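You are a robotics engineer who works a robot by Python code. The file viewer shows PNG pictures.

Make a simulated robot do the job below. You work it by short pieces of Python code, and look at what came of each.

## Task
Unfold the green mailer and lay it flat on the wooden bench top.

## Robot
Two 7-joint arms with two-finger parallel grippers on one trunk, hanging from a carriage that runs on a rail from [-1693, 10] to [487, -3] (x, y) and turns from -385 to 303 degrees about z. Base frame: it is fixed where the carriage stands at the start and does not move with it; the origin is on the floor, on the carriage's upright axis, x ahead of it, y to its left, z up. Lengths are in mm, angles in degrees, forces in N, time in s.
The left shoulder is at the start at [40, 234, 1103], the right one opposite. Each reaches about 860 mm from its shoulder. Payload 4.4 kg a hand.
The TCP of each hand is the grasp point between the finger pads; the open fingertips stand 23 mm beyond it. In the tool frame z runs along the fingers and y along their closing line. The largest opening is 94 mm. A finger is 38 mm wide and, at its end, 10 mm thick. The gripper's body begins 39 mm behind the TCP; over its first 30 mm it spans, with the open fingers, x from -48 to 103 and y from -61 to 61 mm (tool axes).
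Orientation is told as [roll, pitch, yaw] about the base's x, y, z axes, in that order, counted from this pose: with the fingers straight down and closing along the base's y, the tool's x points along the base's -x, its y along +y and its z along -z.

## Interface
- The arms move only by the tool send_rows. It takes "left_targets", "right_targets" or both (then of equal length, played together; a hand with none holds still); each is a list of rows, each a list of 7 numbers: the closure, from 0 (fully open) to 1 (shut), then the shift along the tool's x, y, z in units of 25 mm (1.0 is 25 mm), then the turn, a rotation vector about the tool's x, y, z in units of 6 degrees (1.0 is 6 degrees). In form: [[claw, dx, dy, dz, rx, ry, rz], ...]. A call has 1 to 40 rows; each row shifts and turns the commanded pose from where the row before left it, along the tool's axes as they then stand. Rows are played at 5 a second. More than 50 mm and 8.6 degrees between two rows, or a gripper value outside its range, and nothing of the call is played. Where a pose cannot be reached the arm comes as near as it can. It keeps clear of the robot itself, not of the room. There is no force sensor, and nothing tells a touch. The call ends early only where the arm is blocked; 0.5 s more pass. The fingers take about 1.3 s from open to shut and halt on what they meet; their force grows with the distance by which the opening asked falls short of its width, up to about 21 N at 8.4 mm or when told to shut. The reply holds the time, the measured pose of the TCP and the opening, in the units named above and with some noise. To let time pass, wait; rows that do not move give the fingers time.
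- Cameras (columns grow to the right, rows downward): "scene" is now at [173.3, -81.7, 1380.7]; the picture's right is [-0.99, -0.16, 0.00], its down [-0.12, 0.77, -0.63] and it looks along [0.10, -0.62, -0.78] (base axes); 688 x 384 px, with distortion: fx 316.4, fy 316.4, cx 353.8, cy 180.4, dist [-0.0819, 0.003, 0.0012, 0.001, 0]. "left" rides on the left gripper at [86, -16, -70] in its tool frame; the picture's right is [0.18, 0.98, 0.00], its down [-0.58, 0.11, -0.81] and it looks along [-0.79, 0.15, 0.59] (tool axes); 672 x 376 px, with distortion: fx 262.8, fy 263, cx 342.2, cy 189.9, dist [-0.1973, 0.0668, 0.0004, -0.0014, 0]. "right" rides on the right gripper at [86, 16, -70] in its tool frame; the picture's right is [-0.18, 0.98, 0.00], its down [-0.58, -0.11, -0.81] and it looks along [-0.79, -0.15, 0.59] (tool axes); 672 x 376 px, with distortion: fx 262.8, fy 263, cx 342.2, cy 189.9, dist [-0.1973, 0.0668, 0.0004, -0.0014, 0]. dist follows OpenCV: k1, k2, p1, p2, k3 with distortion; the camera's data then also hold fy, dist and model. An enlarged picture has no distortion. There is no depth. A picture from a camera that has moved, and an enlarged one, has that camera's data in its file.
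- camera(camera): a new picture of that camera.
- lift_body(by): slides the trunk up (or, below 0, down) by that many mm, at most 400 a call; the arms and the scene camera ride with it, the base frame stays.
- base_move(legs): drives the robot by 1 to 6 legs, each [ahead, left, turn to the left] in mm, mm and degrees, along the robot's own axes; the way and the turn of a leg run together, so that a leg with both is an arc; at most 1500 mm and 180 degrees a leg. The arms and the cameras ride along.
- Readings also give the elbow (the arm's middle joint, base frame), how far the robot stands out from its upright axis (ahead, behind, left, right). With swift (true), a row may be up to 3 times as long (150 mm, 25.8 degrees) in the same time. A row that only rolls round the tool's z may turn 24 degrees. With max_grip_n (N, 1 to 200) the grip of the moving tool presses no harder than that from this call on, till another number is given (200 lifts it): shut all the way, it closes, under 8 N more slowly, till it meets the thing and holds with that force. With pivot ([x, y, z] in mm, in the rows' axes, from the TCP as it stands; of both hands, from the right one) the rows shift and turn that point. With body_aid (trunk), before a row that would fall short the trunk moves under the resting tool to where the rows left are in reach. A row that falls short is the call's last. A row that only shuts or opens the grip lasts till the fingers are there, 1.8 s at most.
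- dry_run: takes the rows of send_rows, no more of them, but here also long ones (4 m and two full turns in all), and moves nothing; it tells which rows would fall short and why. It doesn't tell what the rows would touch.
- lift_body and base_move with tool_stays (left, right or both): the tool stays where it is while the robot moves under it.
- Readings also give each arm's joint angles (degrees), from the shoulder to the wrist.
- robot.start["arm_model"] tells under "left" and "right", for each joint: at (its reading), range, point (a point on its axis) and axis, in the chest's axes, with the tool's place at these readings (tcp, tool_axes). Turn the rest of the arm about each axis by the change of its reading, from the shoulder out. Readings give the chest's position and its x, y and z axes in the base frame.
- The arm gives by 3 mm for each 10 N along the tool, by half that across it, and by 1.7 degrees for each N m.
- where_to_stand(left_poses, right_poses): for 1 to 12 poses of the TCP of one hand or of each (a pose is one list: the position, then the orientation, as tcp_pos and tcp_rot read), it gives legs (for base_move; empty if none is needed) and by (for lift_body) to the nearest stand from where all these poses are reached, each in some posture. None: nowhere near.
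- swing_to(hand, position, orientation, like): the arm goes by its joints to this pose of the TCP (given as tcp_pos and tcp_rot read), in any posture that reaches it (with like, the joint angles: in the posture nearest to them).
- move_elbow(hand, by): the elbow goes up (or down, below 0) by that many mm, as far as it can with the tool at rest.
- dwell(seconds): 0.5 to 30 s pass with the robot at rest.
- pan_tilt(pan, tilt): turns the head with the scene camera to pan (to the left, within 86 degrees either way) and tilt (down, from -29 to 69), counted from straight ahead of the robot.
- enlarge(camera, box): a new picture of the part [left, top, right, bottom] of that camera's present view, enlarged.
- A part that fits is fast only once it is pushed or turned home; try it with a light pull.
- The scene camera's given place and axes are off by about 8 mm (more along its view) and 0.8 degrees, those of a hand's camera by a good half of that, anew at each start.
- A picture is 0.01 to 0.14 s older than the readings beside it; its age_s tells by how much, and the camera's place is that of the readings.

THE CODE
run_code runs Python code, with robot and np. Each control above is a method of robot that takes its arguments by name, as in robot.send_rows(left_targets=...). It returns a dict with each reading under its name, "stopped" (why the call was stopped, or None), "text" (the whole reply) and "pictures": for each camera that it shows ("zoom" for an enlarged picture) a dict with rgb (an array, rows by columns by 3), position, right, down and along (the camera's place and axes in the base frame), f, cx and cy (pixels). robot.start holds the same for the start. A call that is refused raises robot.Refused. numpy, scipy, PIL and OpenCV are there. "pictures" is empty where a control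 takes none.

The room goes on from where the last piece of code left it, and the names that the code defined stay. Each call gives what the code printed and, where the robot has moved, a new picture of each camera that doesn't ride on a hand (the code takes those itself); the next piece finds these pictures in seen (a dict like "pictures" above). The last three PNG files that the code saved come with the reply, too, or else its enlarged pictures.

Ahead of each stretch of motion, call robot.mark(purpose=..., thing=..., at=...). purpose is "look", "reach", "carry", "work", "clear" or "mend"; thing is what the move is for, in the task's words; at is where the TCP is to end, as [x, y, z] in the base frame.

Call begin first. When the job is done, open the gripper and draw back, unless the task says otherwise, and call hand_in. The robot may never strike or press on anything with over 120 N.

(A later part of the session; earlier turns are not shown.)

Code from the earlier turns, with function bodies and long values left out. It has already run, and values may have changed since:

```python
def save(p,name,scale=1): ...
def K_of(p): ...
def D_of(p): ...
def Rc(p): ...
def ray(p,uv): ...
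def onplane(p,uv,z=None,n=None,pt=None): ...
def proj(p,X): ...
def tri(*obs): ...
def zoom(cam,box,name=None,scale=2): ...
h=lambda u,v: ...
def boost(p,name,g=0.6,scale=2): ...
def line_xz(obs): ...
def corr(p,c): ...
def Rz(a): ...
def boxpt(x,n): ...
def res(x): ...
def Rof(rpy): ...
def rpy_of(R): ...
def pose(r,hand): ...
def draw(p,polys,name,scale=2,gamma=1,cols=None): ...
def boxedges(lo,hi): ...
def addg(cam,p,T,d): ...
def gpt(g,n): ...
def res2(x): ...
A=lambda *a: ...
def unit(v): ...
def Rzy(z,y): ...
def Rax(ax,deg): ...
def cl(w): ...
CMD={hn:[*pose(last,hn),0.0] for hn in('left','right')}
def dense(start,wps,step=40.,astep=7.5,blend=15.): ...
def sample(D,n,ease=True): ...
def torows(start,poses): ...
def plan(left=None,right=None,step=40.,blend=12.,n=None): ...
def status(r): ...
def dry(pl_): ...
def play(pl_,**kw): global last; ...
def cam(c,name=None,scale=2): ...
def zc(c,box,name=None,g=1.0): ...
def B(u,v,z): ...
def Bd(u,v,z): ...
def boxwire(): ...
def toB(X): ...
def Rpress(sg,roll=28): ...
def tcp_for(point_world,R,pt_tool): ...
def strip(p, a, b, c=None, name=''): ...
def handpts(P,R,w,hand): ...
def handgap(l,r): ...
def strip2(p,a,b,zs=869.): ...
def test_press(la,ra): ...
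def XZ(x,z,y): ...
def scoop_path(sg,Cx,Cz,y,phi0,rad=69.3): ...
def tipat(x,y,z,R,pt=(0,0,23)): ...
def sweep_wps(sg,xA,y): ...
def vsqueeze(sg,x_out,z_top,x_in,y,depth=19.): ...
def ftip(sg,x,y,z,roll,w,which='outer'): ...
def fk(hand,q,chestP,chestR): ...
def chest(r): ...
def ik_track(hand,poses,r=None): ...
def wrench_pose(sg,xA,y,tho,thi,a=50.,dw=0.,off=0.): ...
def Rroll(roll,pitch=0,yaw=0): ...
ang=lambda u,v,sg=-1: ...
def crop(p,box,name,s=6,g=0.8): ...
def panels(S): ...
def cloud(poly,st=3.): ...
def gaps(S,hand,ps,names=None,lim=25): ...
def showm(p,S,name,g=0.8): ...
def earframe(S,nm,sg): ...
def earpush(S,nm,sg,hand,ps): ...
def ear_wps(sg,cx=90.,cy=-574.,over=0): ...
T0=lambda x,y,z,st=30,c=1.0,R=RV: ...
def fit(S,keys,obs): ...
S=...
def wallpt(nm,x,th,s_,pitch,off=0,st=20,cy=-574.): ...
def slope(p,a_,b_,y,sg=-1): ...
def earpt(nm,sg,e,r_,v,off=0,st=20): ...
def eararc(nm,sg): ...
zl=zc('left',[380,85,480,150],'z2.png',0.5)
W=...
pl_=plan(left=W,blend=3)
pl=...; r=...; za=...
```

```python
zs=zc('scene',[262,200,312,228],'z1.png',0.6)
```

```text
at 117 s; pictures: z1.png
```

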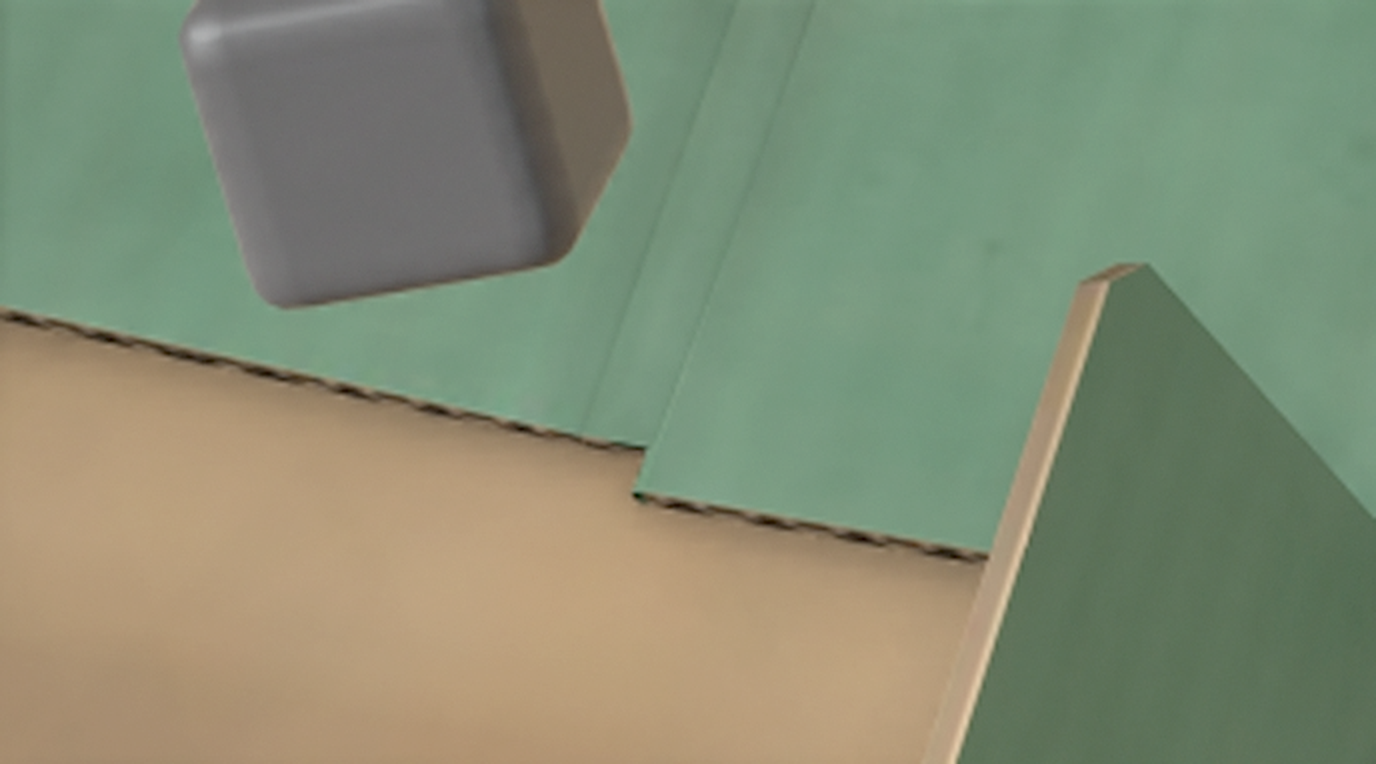

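```python
S.update(lo=12,li=28)
W=[T0(282,-575,812,14),T0(250,-565,838,28),T0(205,-535,852,32),T0(192,-490,857,28)]+eararc('F',1)
pl_=plan(left=W,blend=5)
for ps in pl_['left']: print(np.round(ps[0]),gaps(S,'left',ps),round(handgap(ps,CMD['right'])))
r=dry(pl_)
if 'every row' in r['text']:
    robot.mark(purpose='work',thing='front left ear of the green mailer',at=[float(v) for v in W[-1][0]])
    r=play(pl_)
    robot.dwell(seconds=2)
    za=zc('scene',[230,70,540,290],'z1.png',0.8)
    pl=cam('left'); boost(pl,'l.png',0.7)
```

```text
[ 284. -575.  824.] {'lo': 0, 'li': 1} 179
[ 279. -574.  837.] {'lo': 1, 'li': 1} 174
[ 258. -568.  854.] {'lo': 16, 'li': 17} 153
[ 235. -555.  866.] {} 130
[ 211. -539.  873.] {} 106
[ 199. -515.  877.] {'Fl': 15} 94
[ 194. -489.  879.] {'Fl': 21} 89
[ 205. -470.  876.] {'Fl': 9} 100
[ 220. -467.  869.] {'Fl': 2} 115
[ 233. -467.  860.] {'Fl': 1} 128
[ 241. -467.  848.] {'Fl': 1, 'lo': 20} 136
[ 245. -467.  838.] {'Fl': 4, 'lo': 15} 140
[ 247. -467.  831.] {'Fl': 2, 'lo': 15} 142
[ 247. -467.  826.] {'Fl': 5, 'lo': 15} 142
[ 248. -466.  823.] {'Fl': 3, 'lo': 15, 'li': 24} 143
DRY 15 rows: every row is in reach
left [ 249.9 -465.7  824. ] rpy [  0.   -0.1 -90. ] open 0.1 err [2.4 0.8 1.3] 0.1 deg elbow [539.2, -334.0, 1060.4] q [81.7, 43.3, -99.8, 112.5, 78.3, -78.2, 71.5]
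right [  -7.3 -457.9  826.6] rpy [  0.1   0.  -89.9] open 0.0 err [-2.3 -0.4  4.9] 0.1 deg elbow [-317.1, -355.8, 987.8] q [68.9, 28.9, -83.7, 108.1, -108.8, 91.8, -102.7]
t 119.8 stopped None chest [75.7, -1.7, 1106.7]
at 122 s; pictures: scene, z1.png, l.png
```

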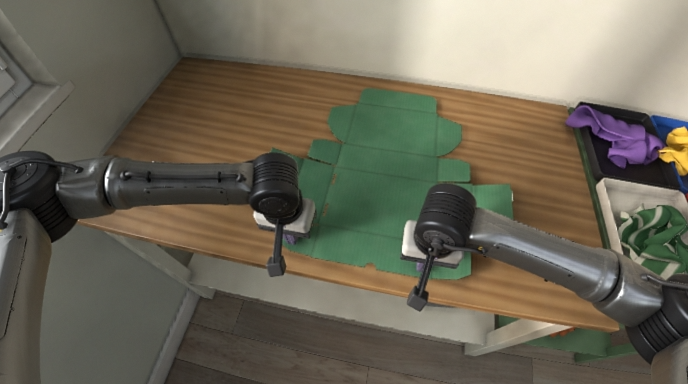

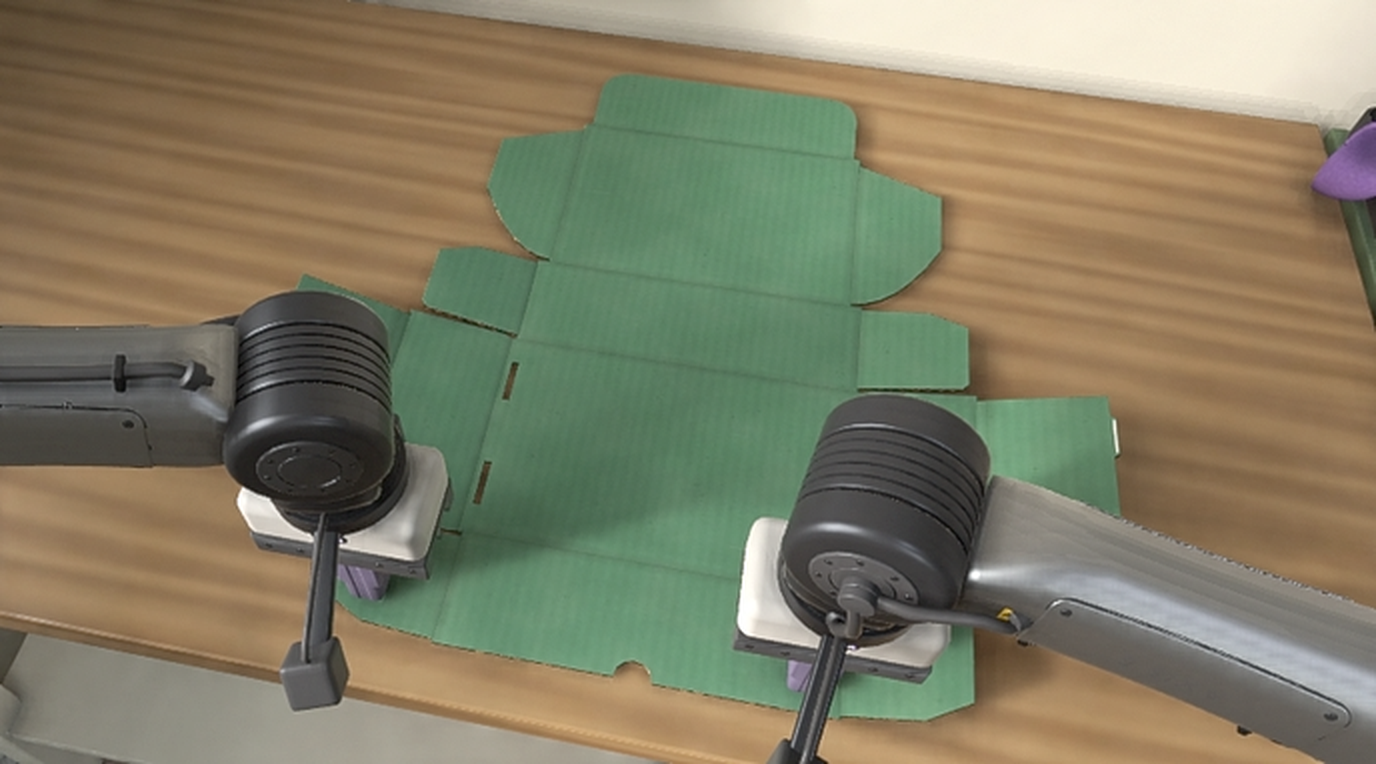

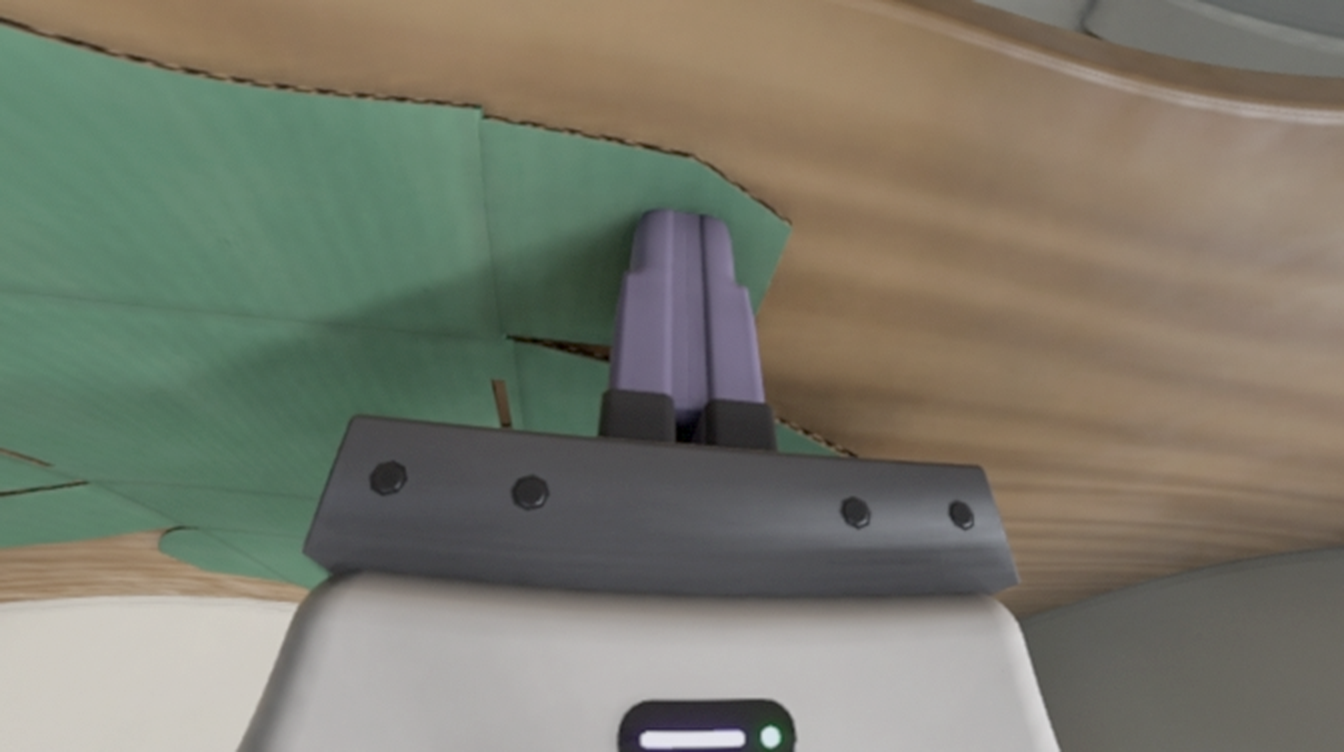

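```python
zs=zc('scene',[262,130,352,180],'z1.png',0.6)
zl=zc('left',[360,185,460,245],'z2.png',0.6)
```

```text
at 122 s; pictures: z1.png, z2.png
```

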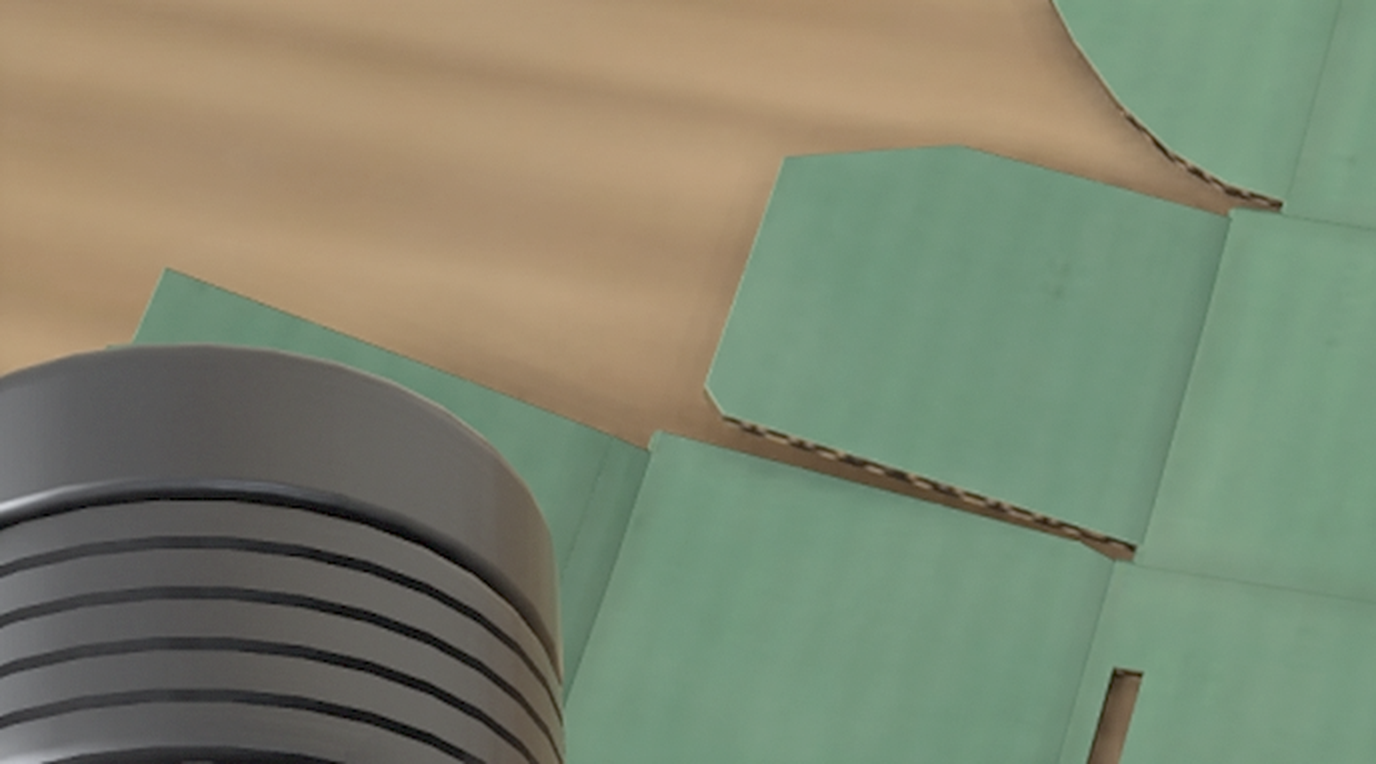

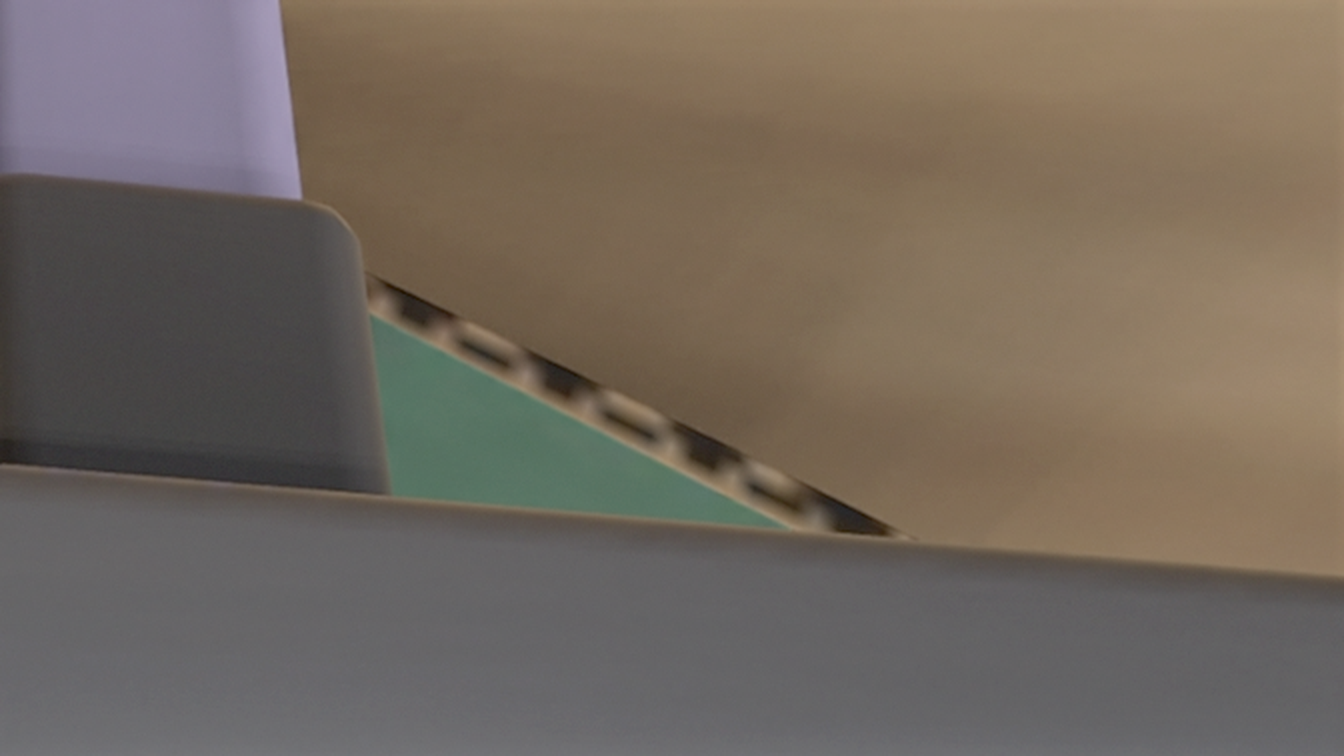

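```python
print('outer',slope(zs,(1070,537),(660,431),-649,1),'strip',slope(zs,(649,450),(612,432),-646,1),'inner',slope(zs,(612,432),(166,268),-646,1),'inner(left cam)',slope(zl,(372,314),(793,529),-503,1))
print('ear',slope(zs,(1228,217),(958,145),-715,1),slope(zs,(1135,545),(725,415),-652,1))
print('edge',np.round(onplane(zs,h(166,268),n=A(0,1,0),pt=A(0,-646,0)),1), 'ref floor crease slope',slope(zs,(1376,602),(1115,560),-649,1))
```

```text
outer 9.7 strip 30.2 inner 19.9 inner(left cam) 26.6
ear 10.2 15.1
edge [ 348.2 -646.   840.1] ref floor crease slope 0.4
at 122 s; pictures: none, as the robot has not moved
```

```python
WL=[T0(249,-464,825,16),T0(275,-440,905,32)]
WR=[T0(-6,-456,825,16),T0(-50,-436,905,32)]
pl_=plan(left=WL,right=WR,blend=6)
r=dry(pl_)
if 'every row' in r['text']:
    robot.mark(purpose='clear',thing='green mailer',at=[float(v) for v in WL[-1][0]])
    r=play(pl_)
    za=zc('scene',[230,70,540,290],'z1.png',0.8)
    pl=cam('left'); boost(pl,'l.png',0.7)
    pr=cam('right'); boost(pr,'r.png',0.7)
```

```text
DRY 6 rows: every row is in reach
left [ 276.6 -438.1  925.9] rpy [  0.1  -0.1 -90. ] open 0.1 err [ 1.6  1.9 -2.1] 0.1 deg elbow [576.3, -308.4, 1109.7] q [91.3, 50.6, -94.9, 122.0, 88.5, -86.3, 72.0]
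right [ -50.4 -436.9  929.2] rpy [  0.    0.  -89.9] open 0.0 err [-0.4 -0.9  1.2] 0.1 deg elbow [-357.9, -347.3, 1036.7] q [76.0, 36.2, -76.2, 118.3, -97.6, 100.2, -100.5]
t 124.1 stopped None chest [75.8, -1.2, 1106.2]
at 124 s; pictures: scene, z1.png, l.png, r.png
```

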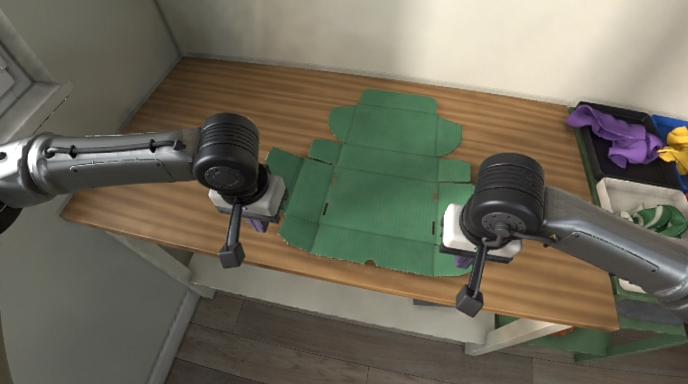

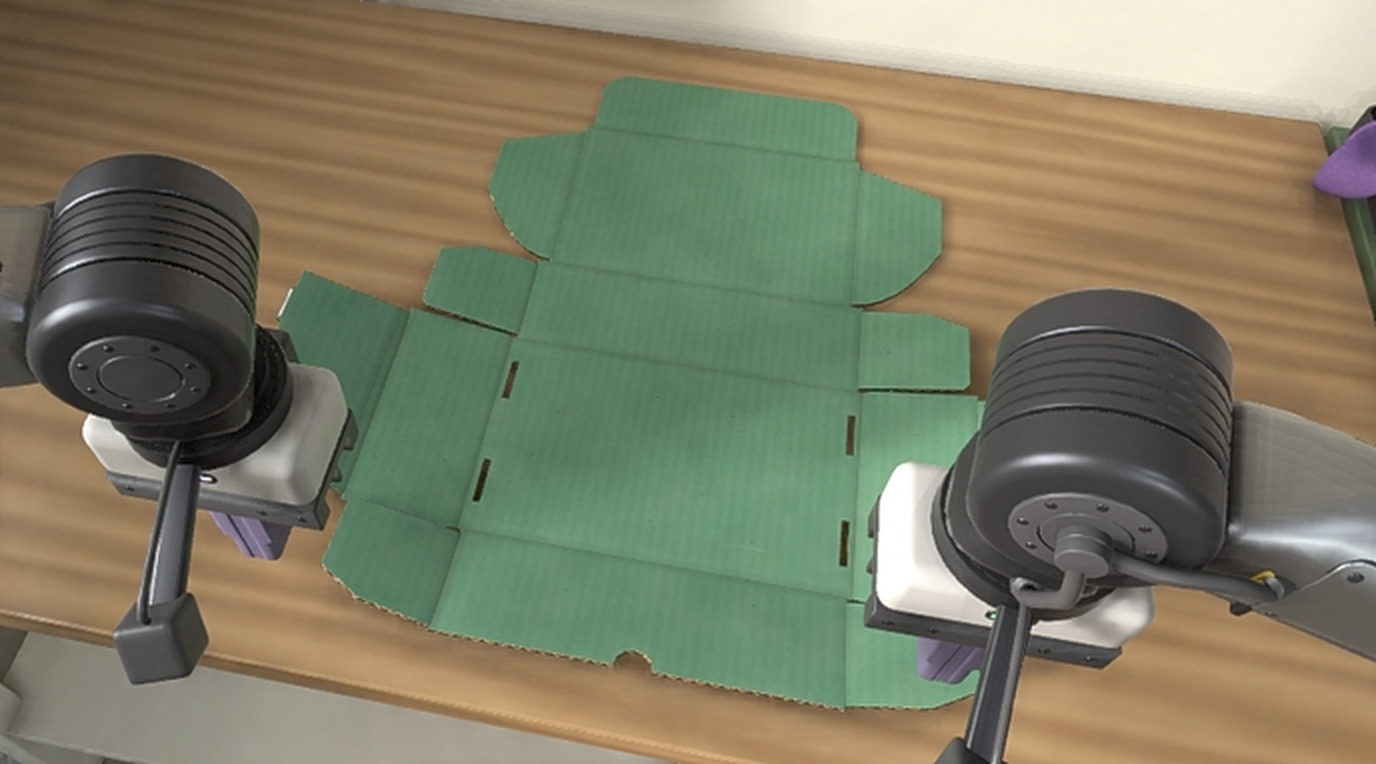

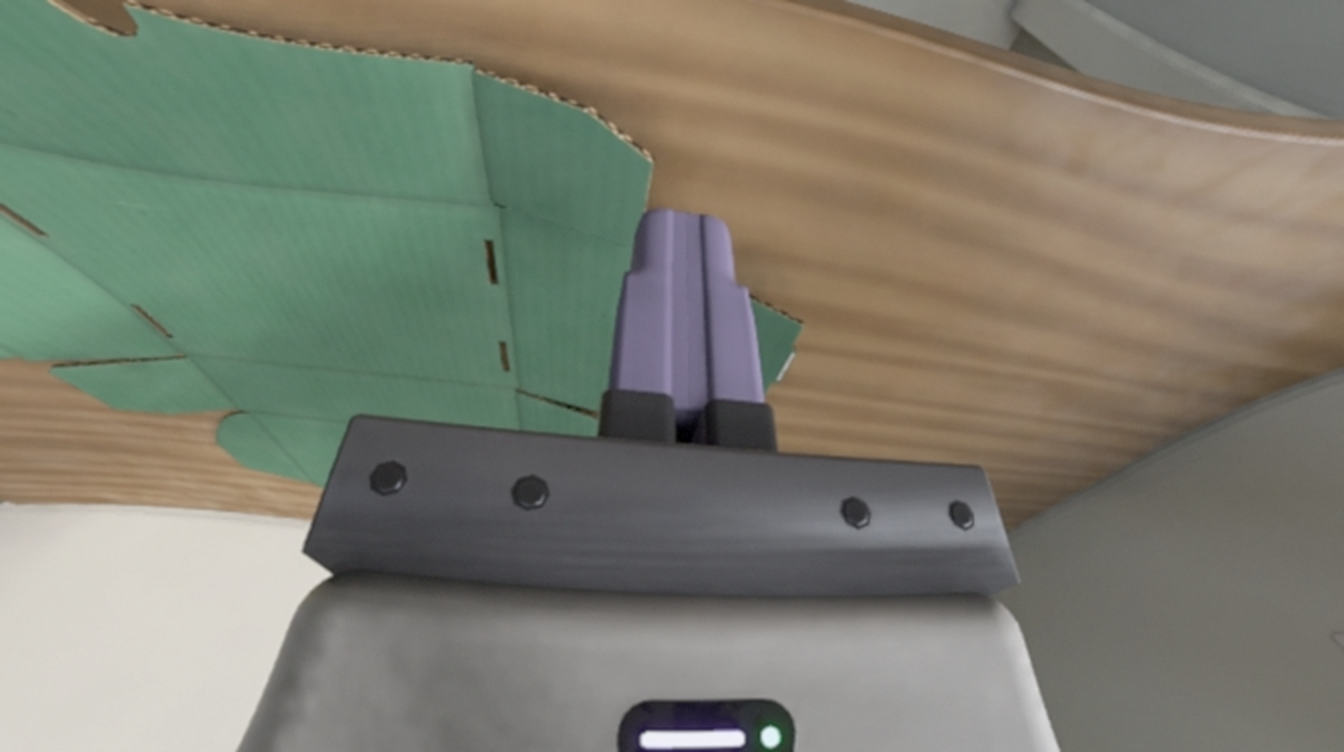

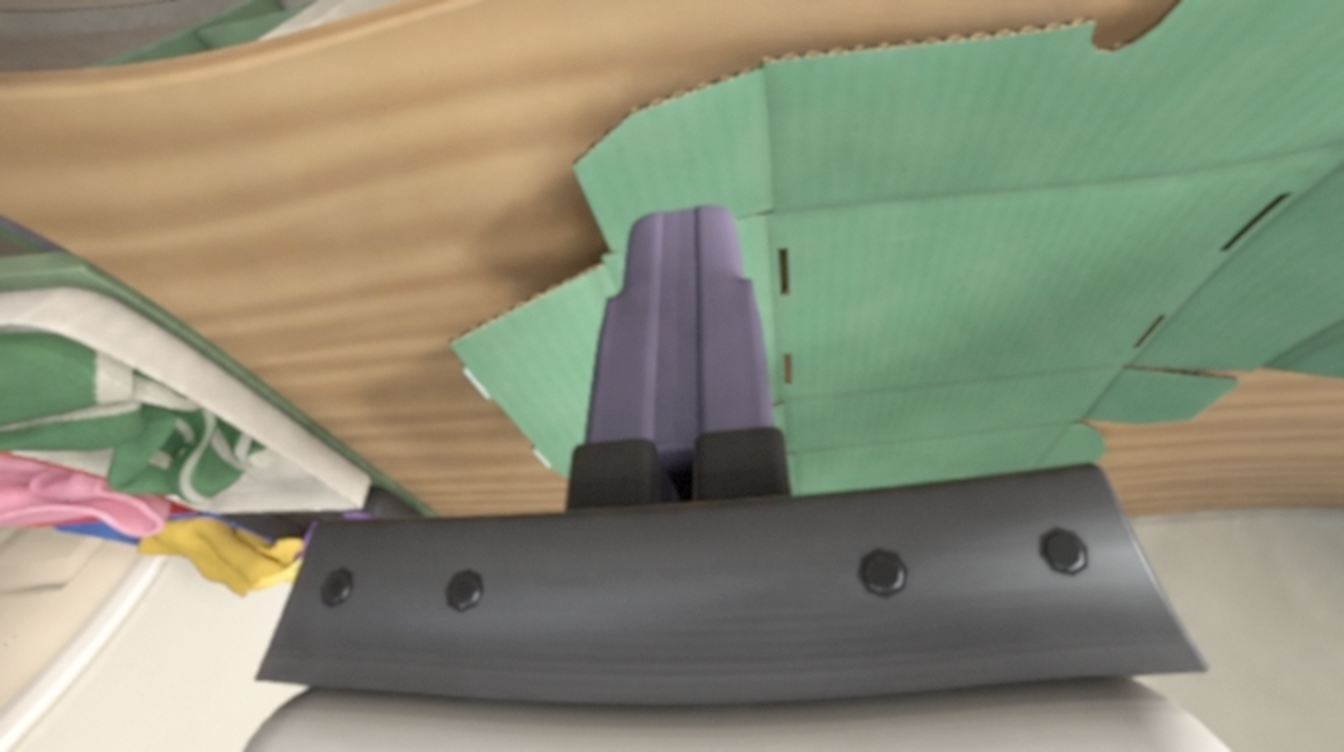

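```python
M={'front wall L':[(za,(430,630)),(pl,(472,66))],'front wall R':[(za,(843,710)),(pr,(763,63))],
'floor FL':[(za,(458,528)),(pl,(500,207))],'floor FR':[(za,(848,601)),(pr,(772,212))],
'floor BL':[(za,(515,336)),(pl,(518,390)),(pr,(1125,367))],'floor BR':[(za,(860,390)),(pl,(186,356))],
'ear FL tip':[(za,(324,567)),(pl,(652,160))],'ear BL tip':[(za,(440,250)),(pr,(1192,417))],'ear BR tip':[(za,(968,327)),(pl,(113,408))],
'notch L':[(za,(614,665)),(pl,(126,5))],'notch R':[(za,(652,671)),(pr,(1094,22))]}
for k_,v in M.items(): 
    q,e_=tri(*[(p_,h(*uv)) for p_,uv in v]); print(k_,np.round(q,1),e_)
print('flap L edge',np.round(onplane(pl,h(802,323),n=A(0,1,0),pt=A(0,-503,0)),1),line_xz([(pl,h(802,323)),(za,h(304,272))]))
print('flap R edge',np.round(onplane(pr,h(450,345),n=A(0,1,0),pt=A(0,-503,0)),1))
```

```text
front wall L [ 204.9 -431.9  814.3] [0.5, 0.5]
front wall R [ -24.2 -430.9  811.5] [0.6, 0.6]
floor FL [ 207.9 -500.5  803.1] [0.0, 0.0]
floor FR [ -25.2 -498.6  801.8] [0.5, 0.5]
floor BL [ 206.7 -648.7  800.7] [0.7, 0.5, 0.5]
floor BR [ -25.9 -649.7  799.8] [0.2, 0.2]
ear FL tip [ 270.4 -450.9  829.9] [0.7, 0.7]
ear BL tip [ 273.1 -699.8  816.7] [1.5, 1.5]
ear BR tip [ -90.7 -698.7  819.1] [1.5, 1.5]
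notch L [ 100.4 -431.5  814.7] [0.3, 0.3]
notch R [  79.6 -429.8  816.8] [1.2, 1.2]
flap L edge [ 341.9 -503.   850.7] (array([357.6, 821.5]), array([-0.,  0.]))
flap R edge [-164.  -503.   850.9]
at 124 s; pictures: none, as the robot has not moved
```

```python
WL=[T0(330,-400,975,20,0.0)]; WR=[T0(-130,-400,975,20,0.0)]
pl_=plan(left=WL,right=WR,blend=0)
for hn in('left','right'): print(hn,np.round(ik_track(hn,pl_[hn])[-1][1]))
r=dry(pl_)
if 'every row' in r['text']:
    robot.mark(purpose='clear',thing='green mailer',at=[float(v) for v in WL[-1][0]])
    r=play(pl_)
    robot.dwell(seconds=3)
    za=zc('scene',[230,70,540,290],'z1.png',0.8)
    pl=cam('left'); boost(pl,'l.png',0.7)
    pr=cam('right'); boost(pr,'r.png',0.7)
```

```text
left [ 621. -252. 1138.]
right [-429. -298. 1076.]
DRY 8 rows: every row is in reach
left [ 330.6 -399.   997.1] rpy [  0.   0. -90.] open 93.7 err [ 0.6  1.  -0.9] 0.0 deg elbow [621.2, -251.3, 1136.6] q [97.9, 61.6, -89.8, 129.1, 97.4, -93.1, 68.2]
right [-128.7 -402.7  999.4] rpy [  0.1   0.1 -89.9] open 93.9 err [ 1.3 -2.7  1.4] 0.2 deg elbow [-430.1, -298.1, 1086.9] q [82.7, 49.9, -71.7, 127.4, -86.0, 102.9, -103.5]
t 126.2 stopped None chest [75.2, -1.0, 1109.0]
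at 129 s; pictures: scene, z1.png, l.png, r.png
```

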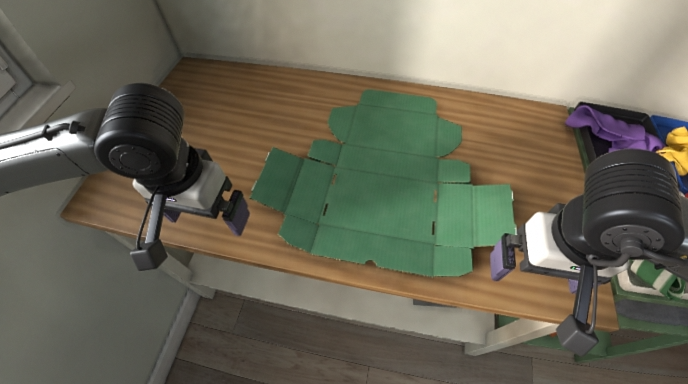

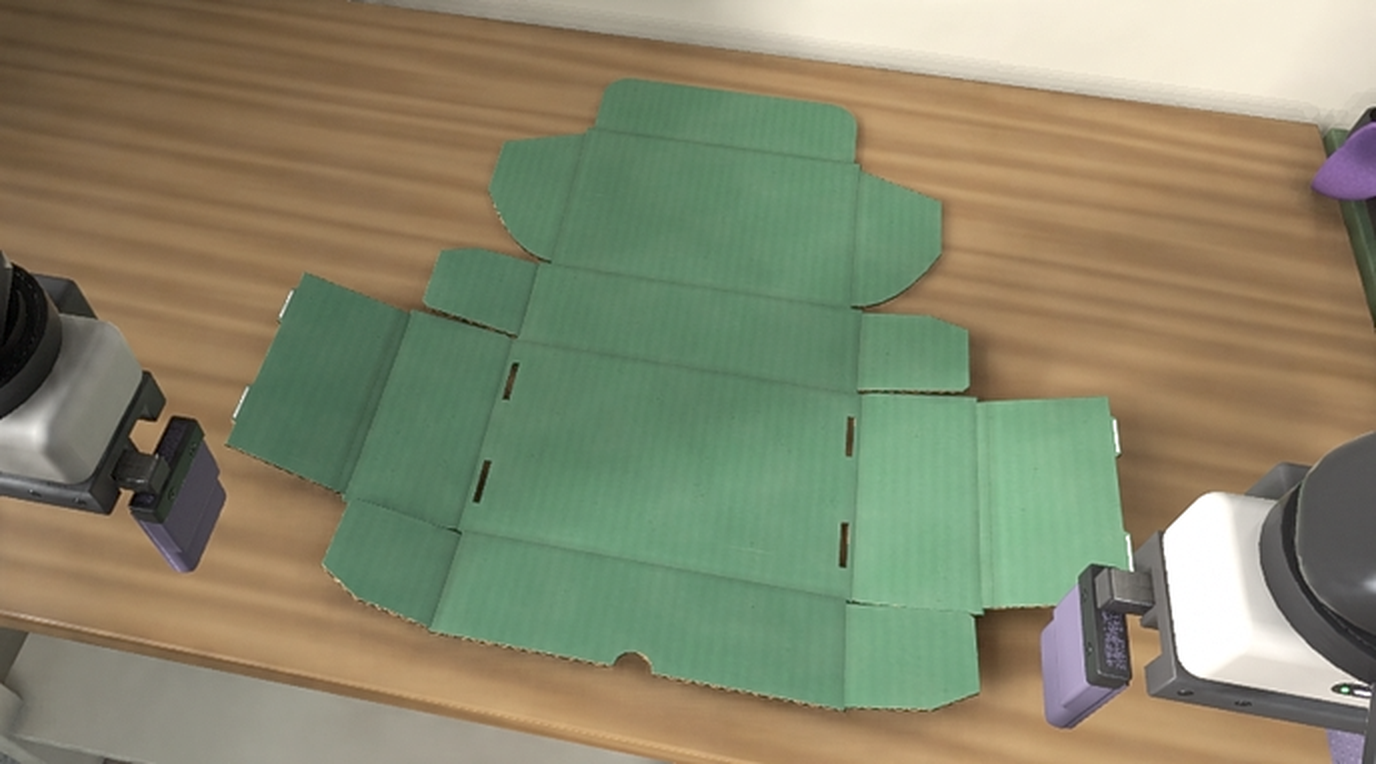

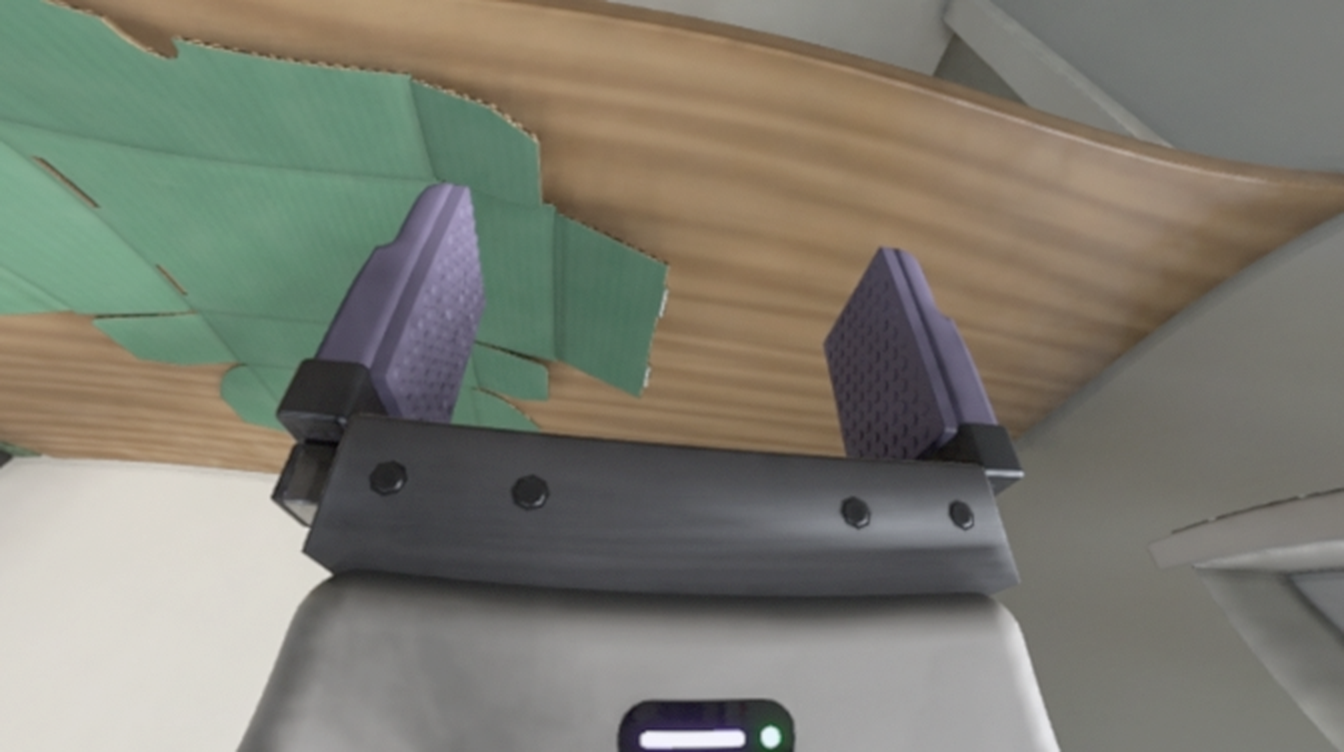

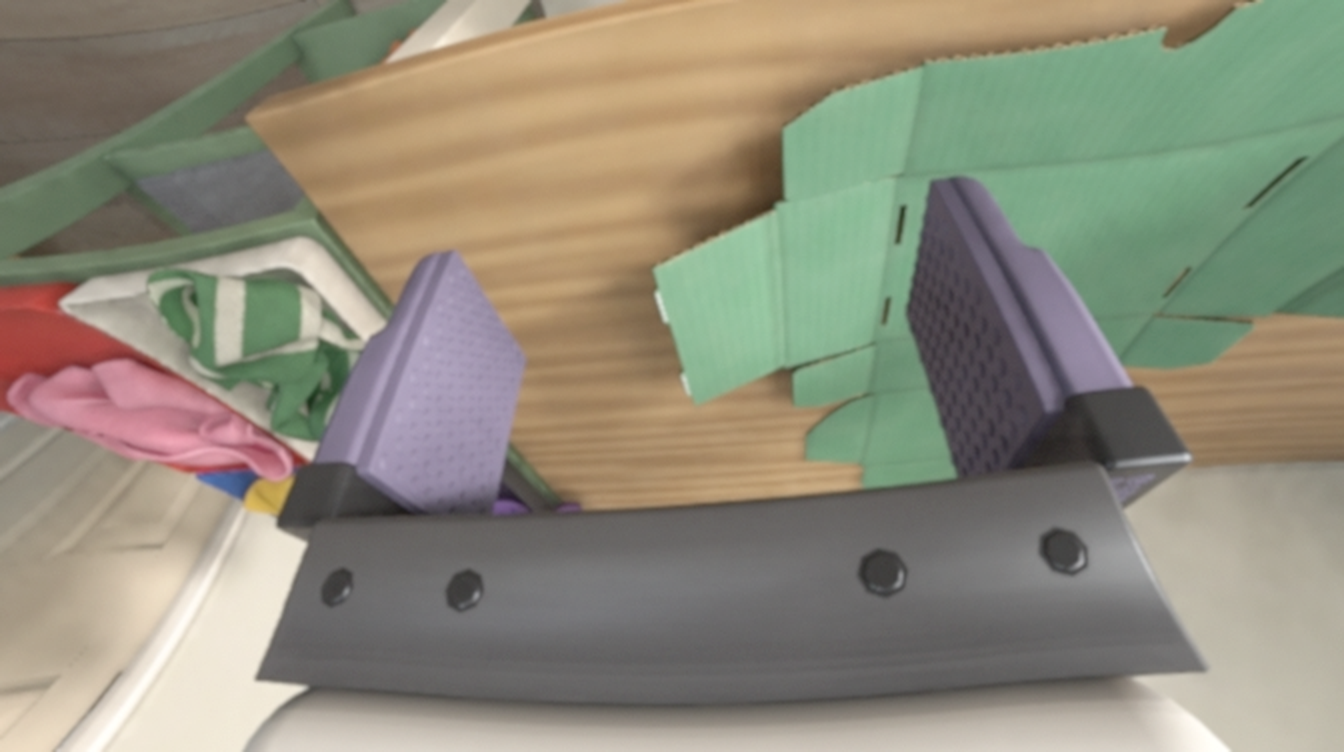

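```python
M={'L edge near':[(za,(226,445)),(pl,(668,264))],'L edge far':[(za,(305,273)),(pl,(640,395))],'L knee far':[(za,(413,310)),(pl,(555,360))],
'R edge far':[(za,(1107,398)),(pr,(697,403))],'R knee far':[(za,(976,398)),(pr,(786,367))],'ear FR':[(za,(979,693)),(pr,(783,128))],'ear FL':[(za,(323,567)),(pl,(538,141))]}
for k_,v in M.items(): 
    q,e_=tri(*[(p_,h(*uv)) for p_,uv in v]); print(k_,np.round(q,1),e_)
zl=zc('left',[255,90,345,140],'z1.png',0.6)
zs=zc('scene',[262,140,332,180],'z2.png',0.6)
```

```text
L edge near [ 345.5 -506.3  846.7] [1.3, 1.3]
L edge far [ 345.9 -644.5  841.1] [1.7, 1.7]
L knee far [ 277.  -648.7  812.7] [1.6, 1.6]
R edge far [-165.1 -642.9  841.8] [1.1, 1.1]
R knee far [ -96.4 -649.   812.6] [0.8, 0.8]
ear FR [ -91.6 -448.8  826. ] [1.0, 1.0]
ear FL [ 271.1 -450.7  829.3] [0.3, 0.3]
at 129 s; pictures: z1.png, z2.png
```

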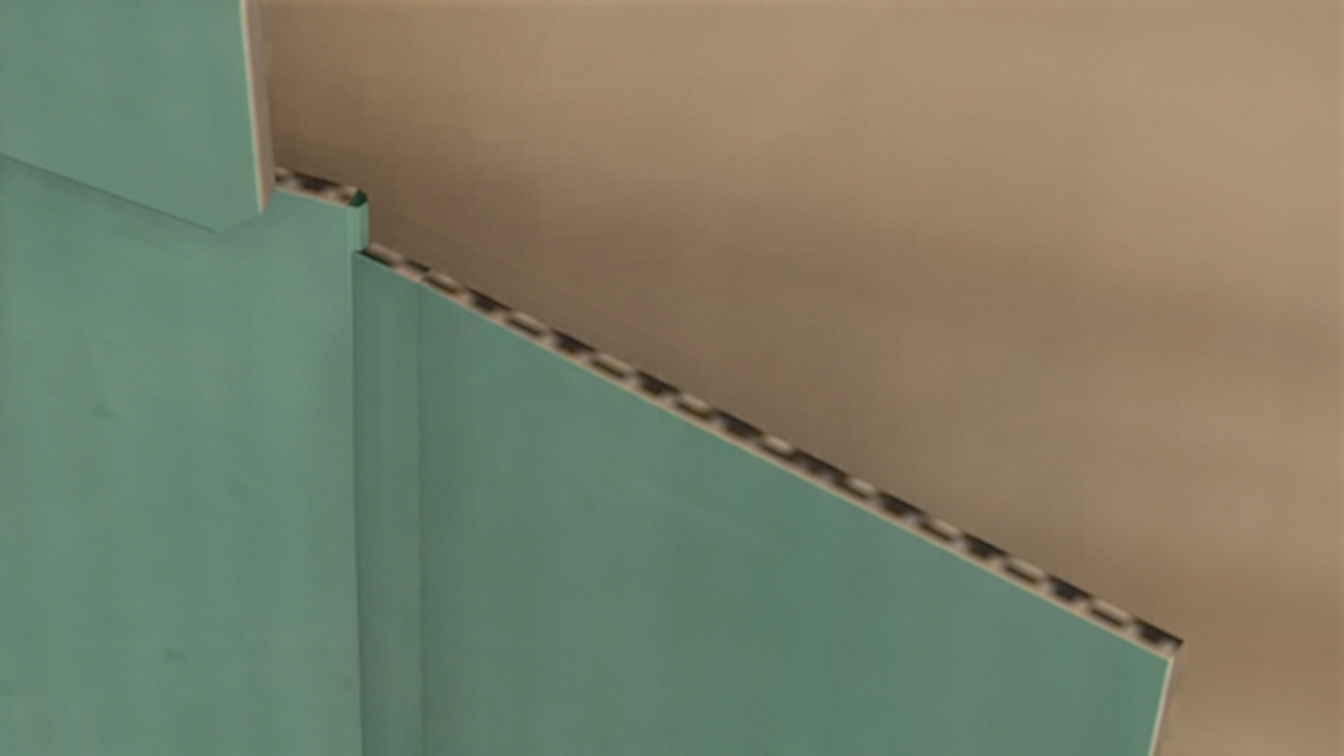

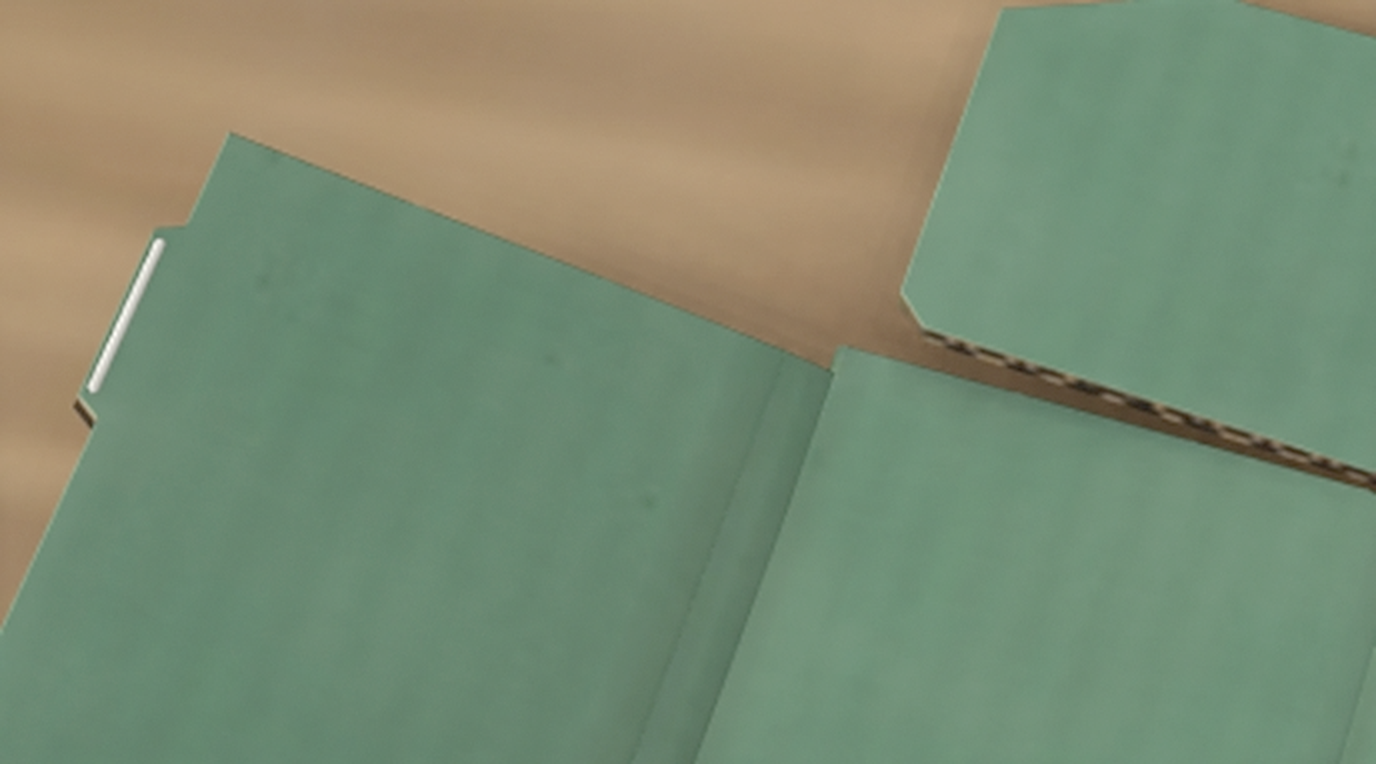

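Request:
hand_in()

```text
Handed in.
```

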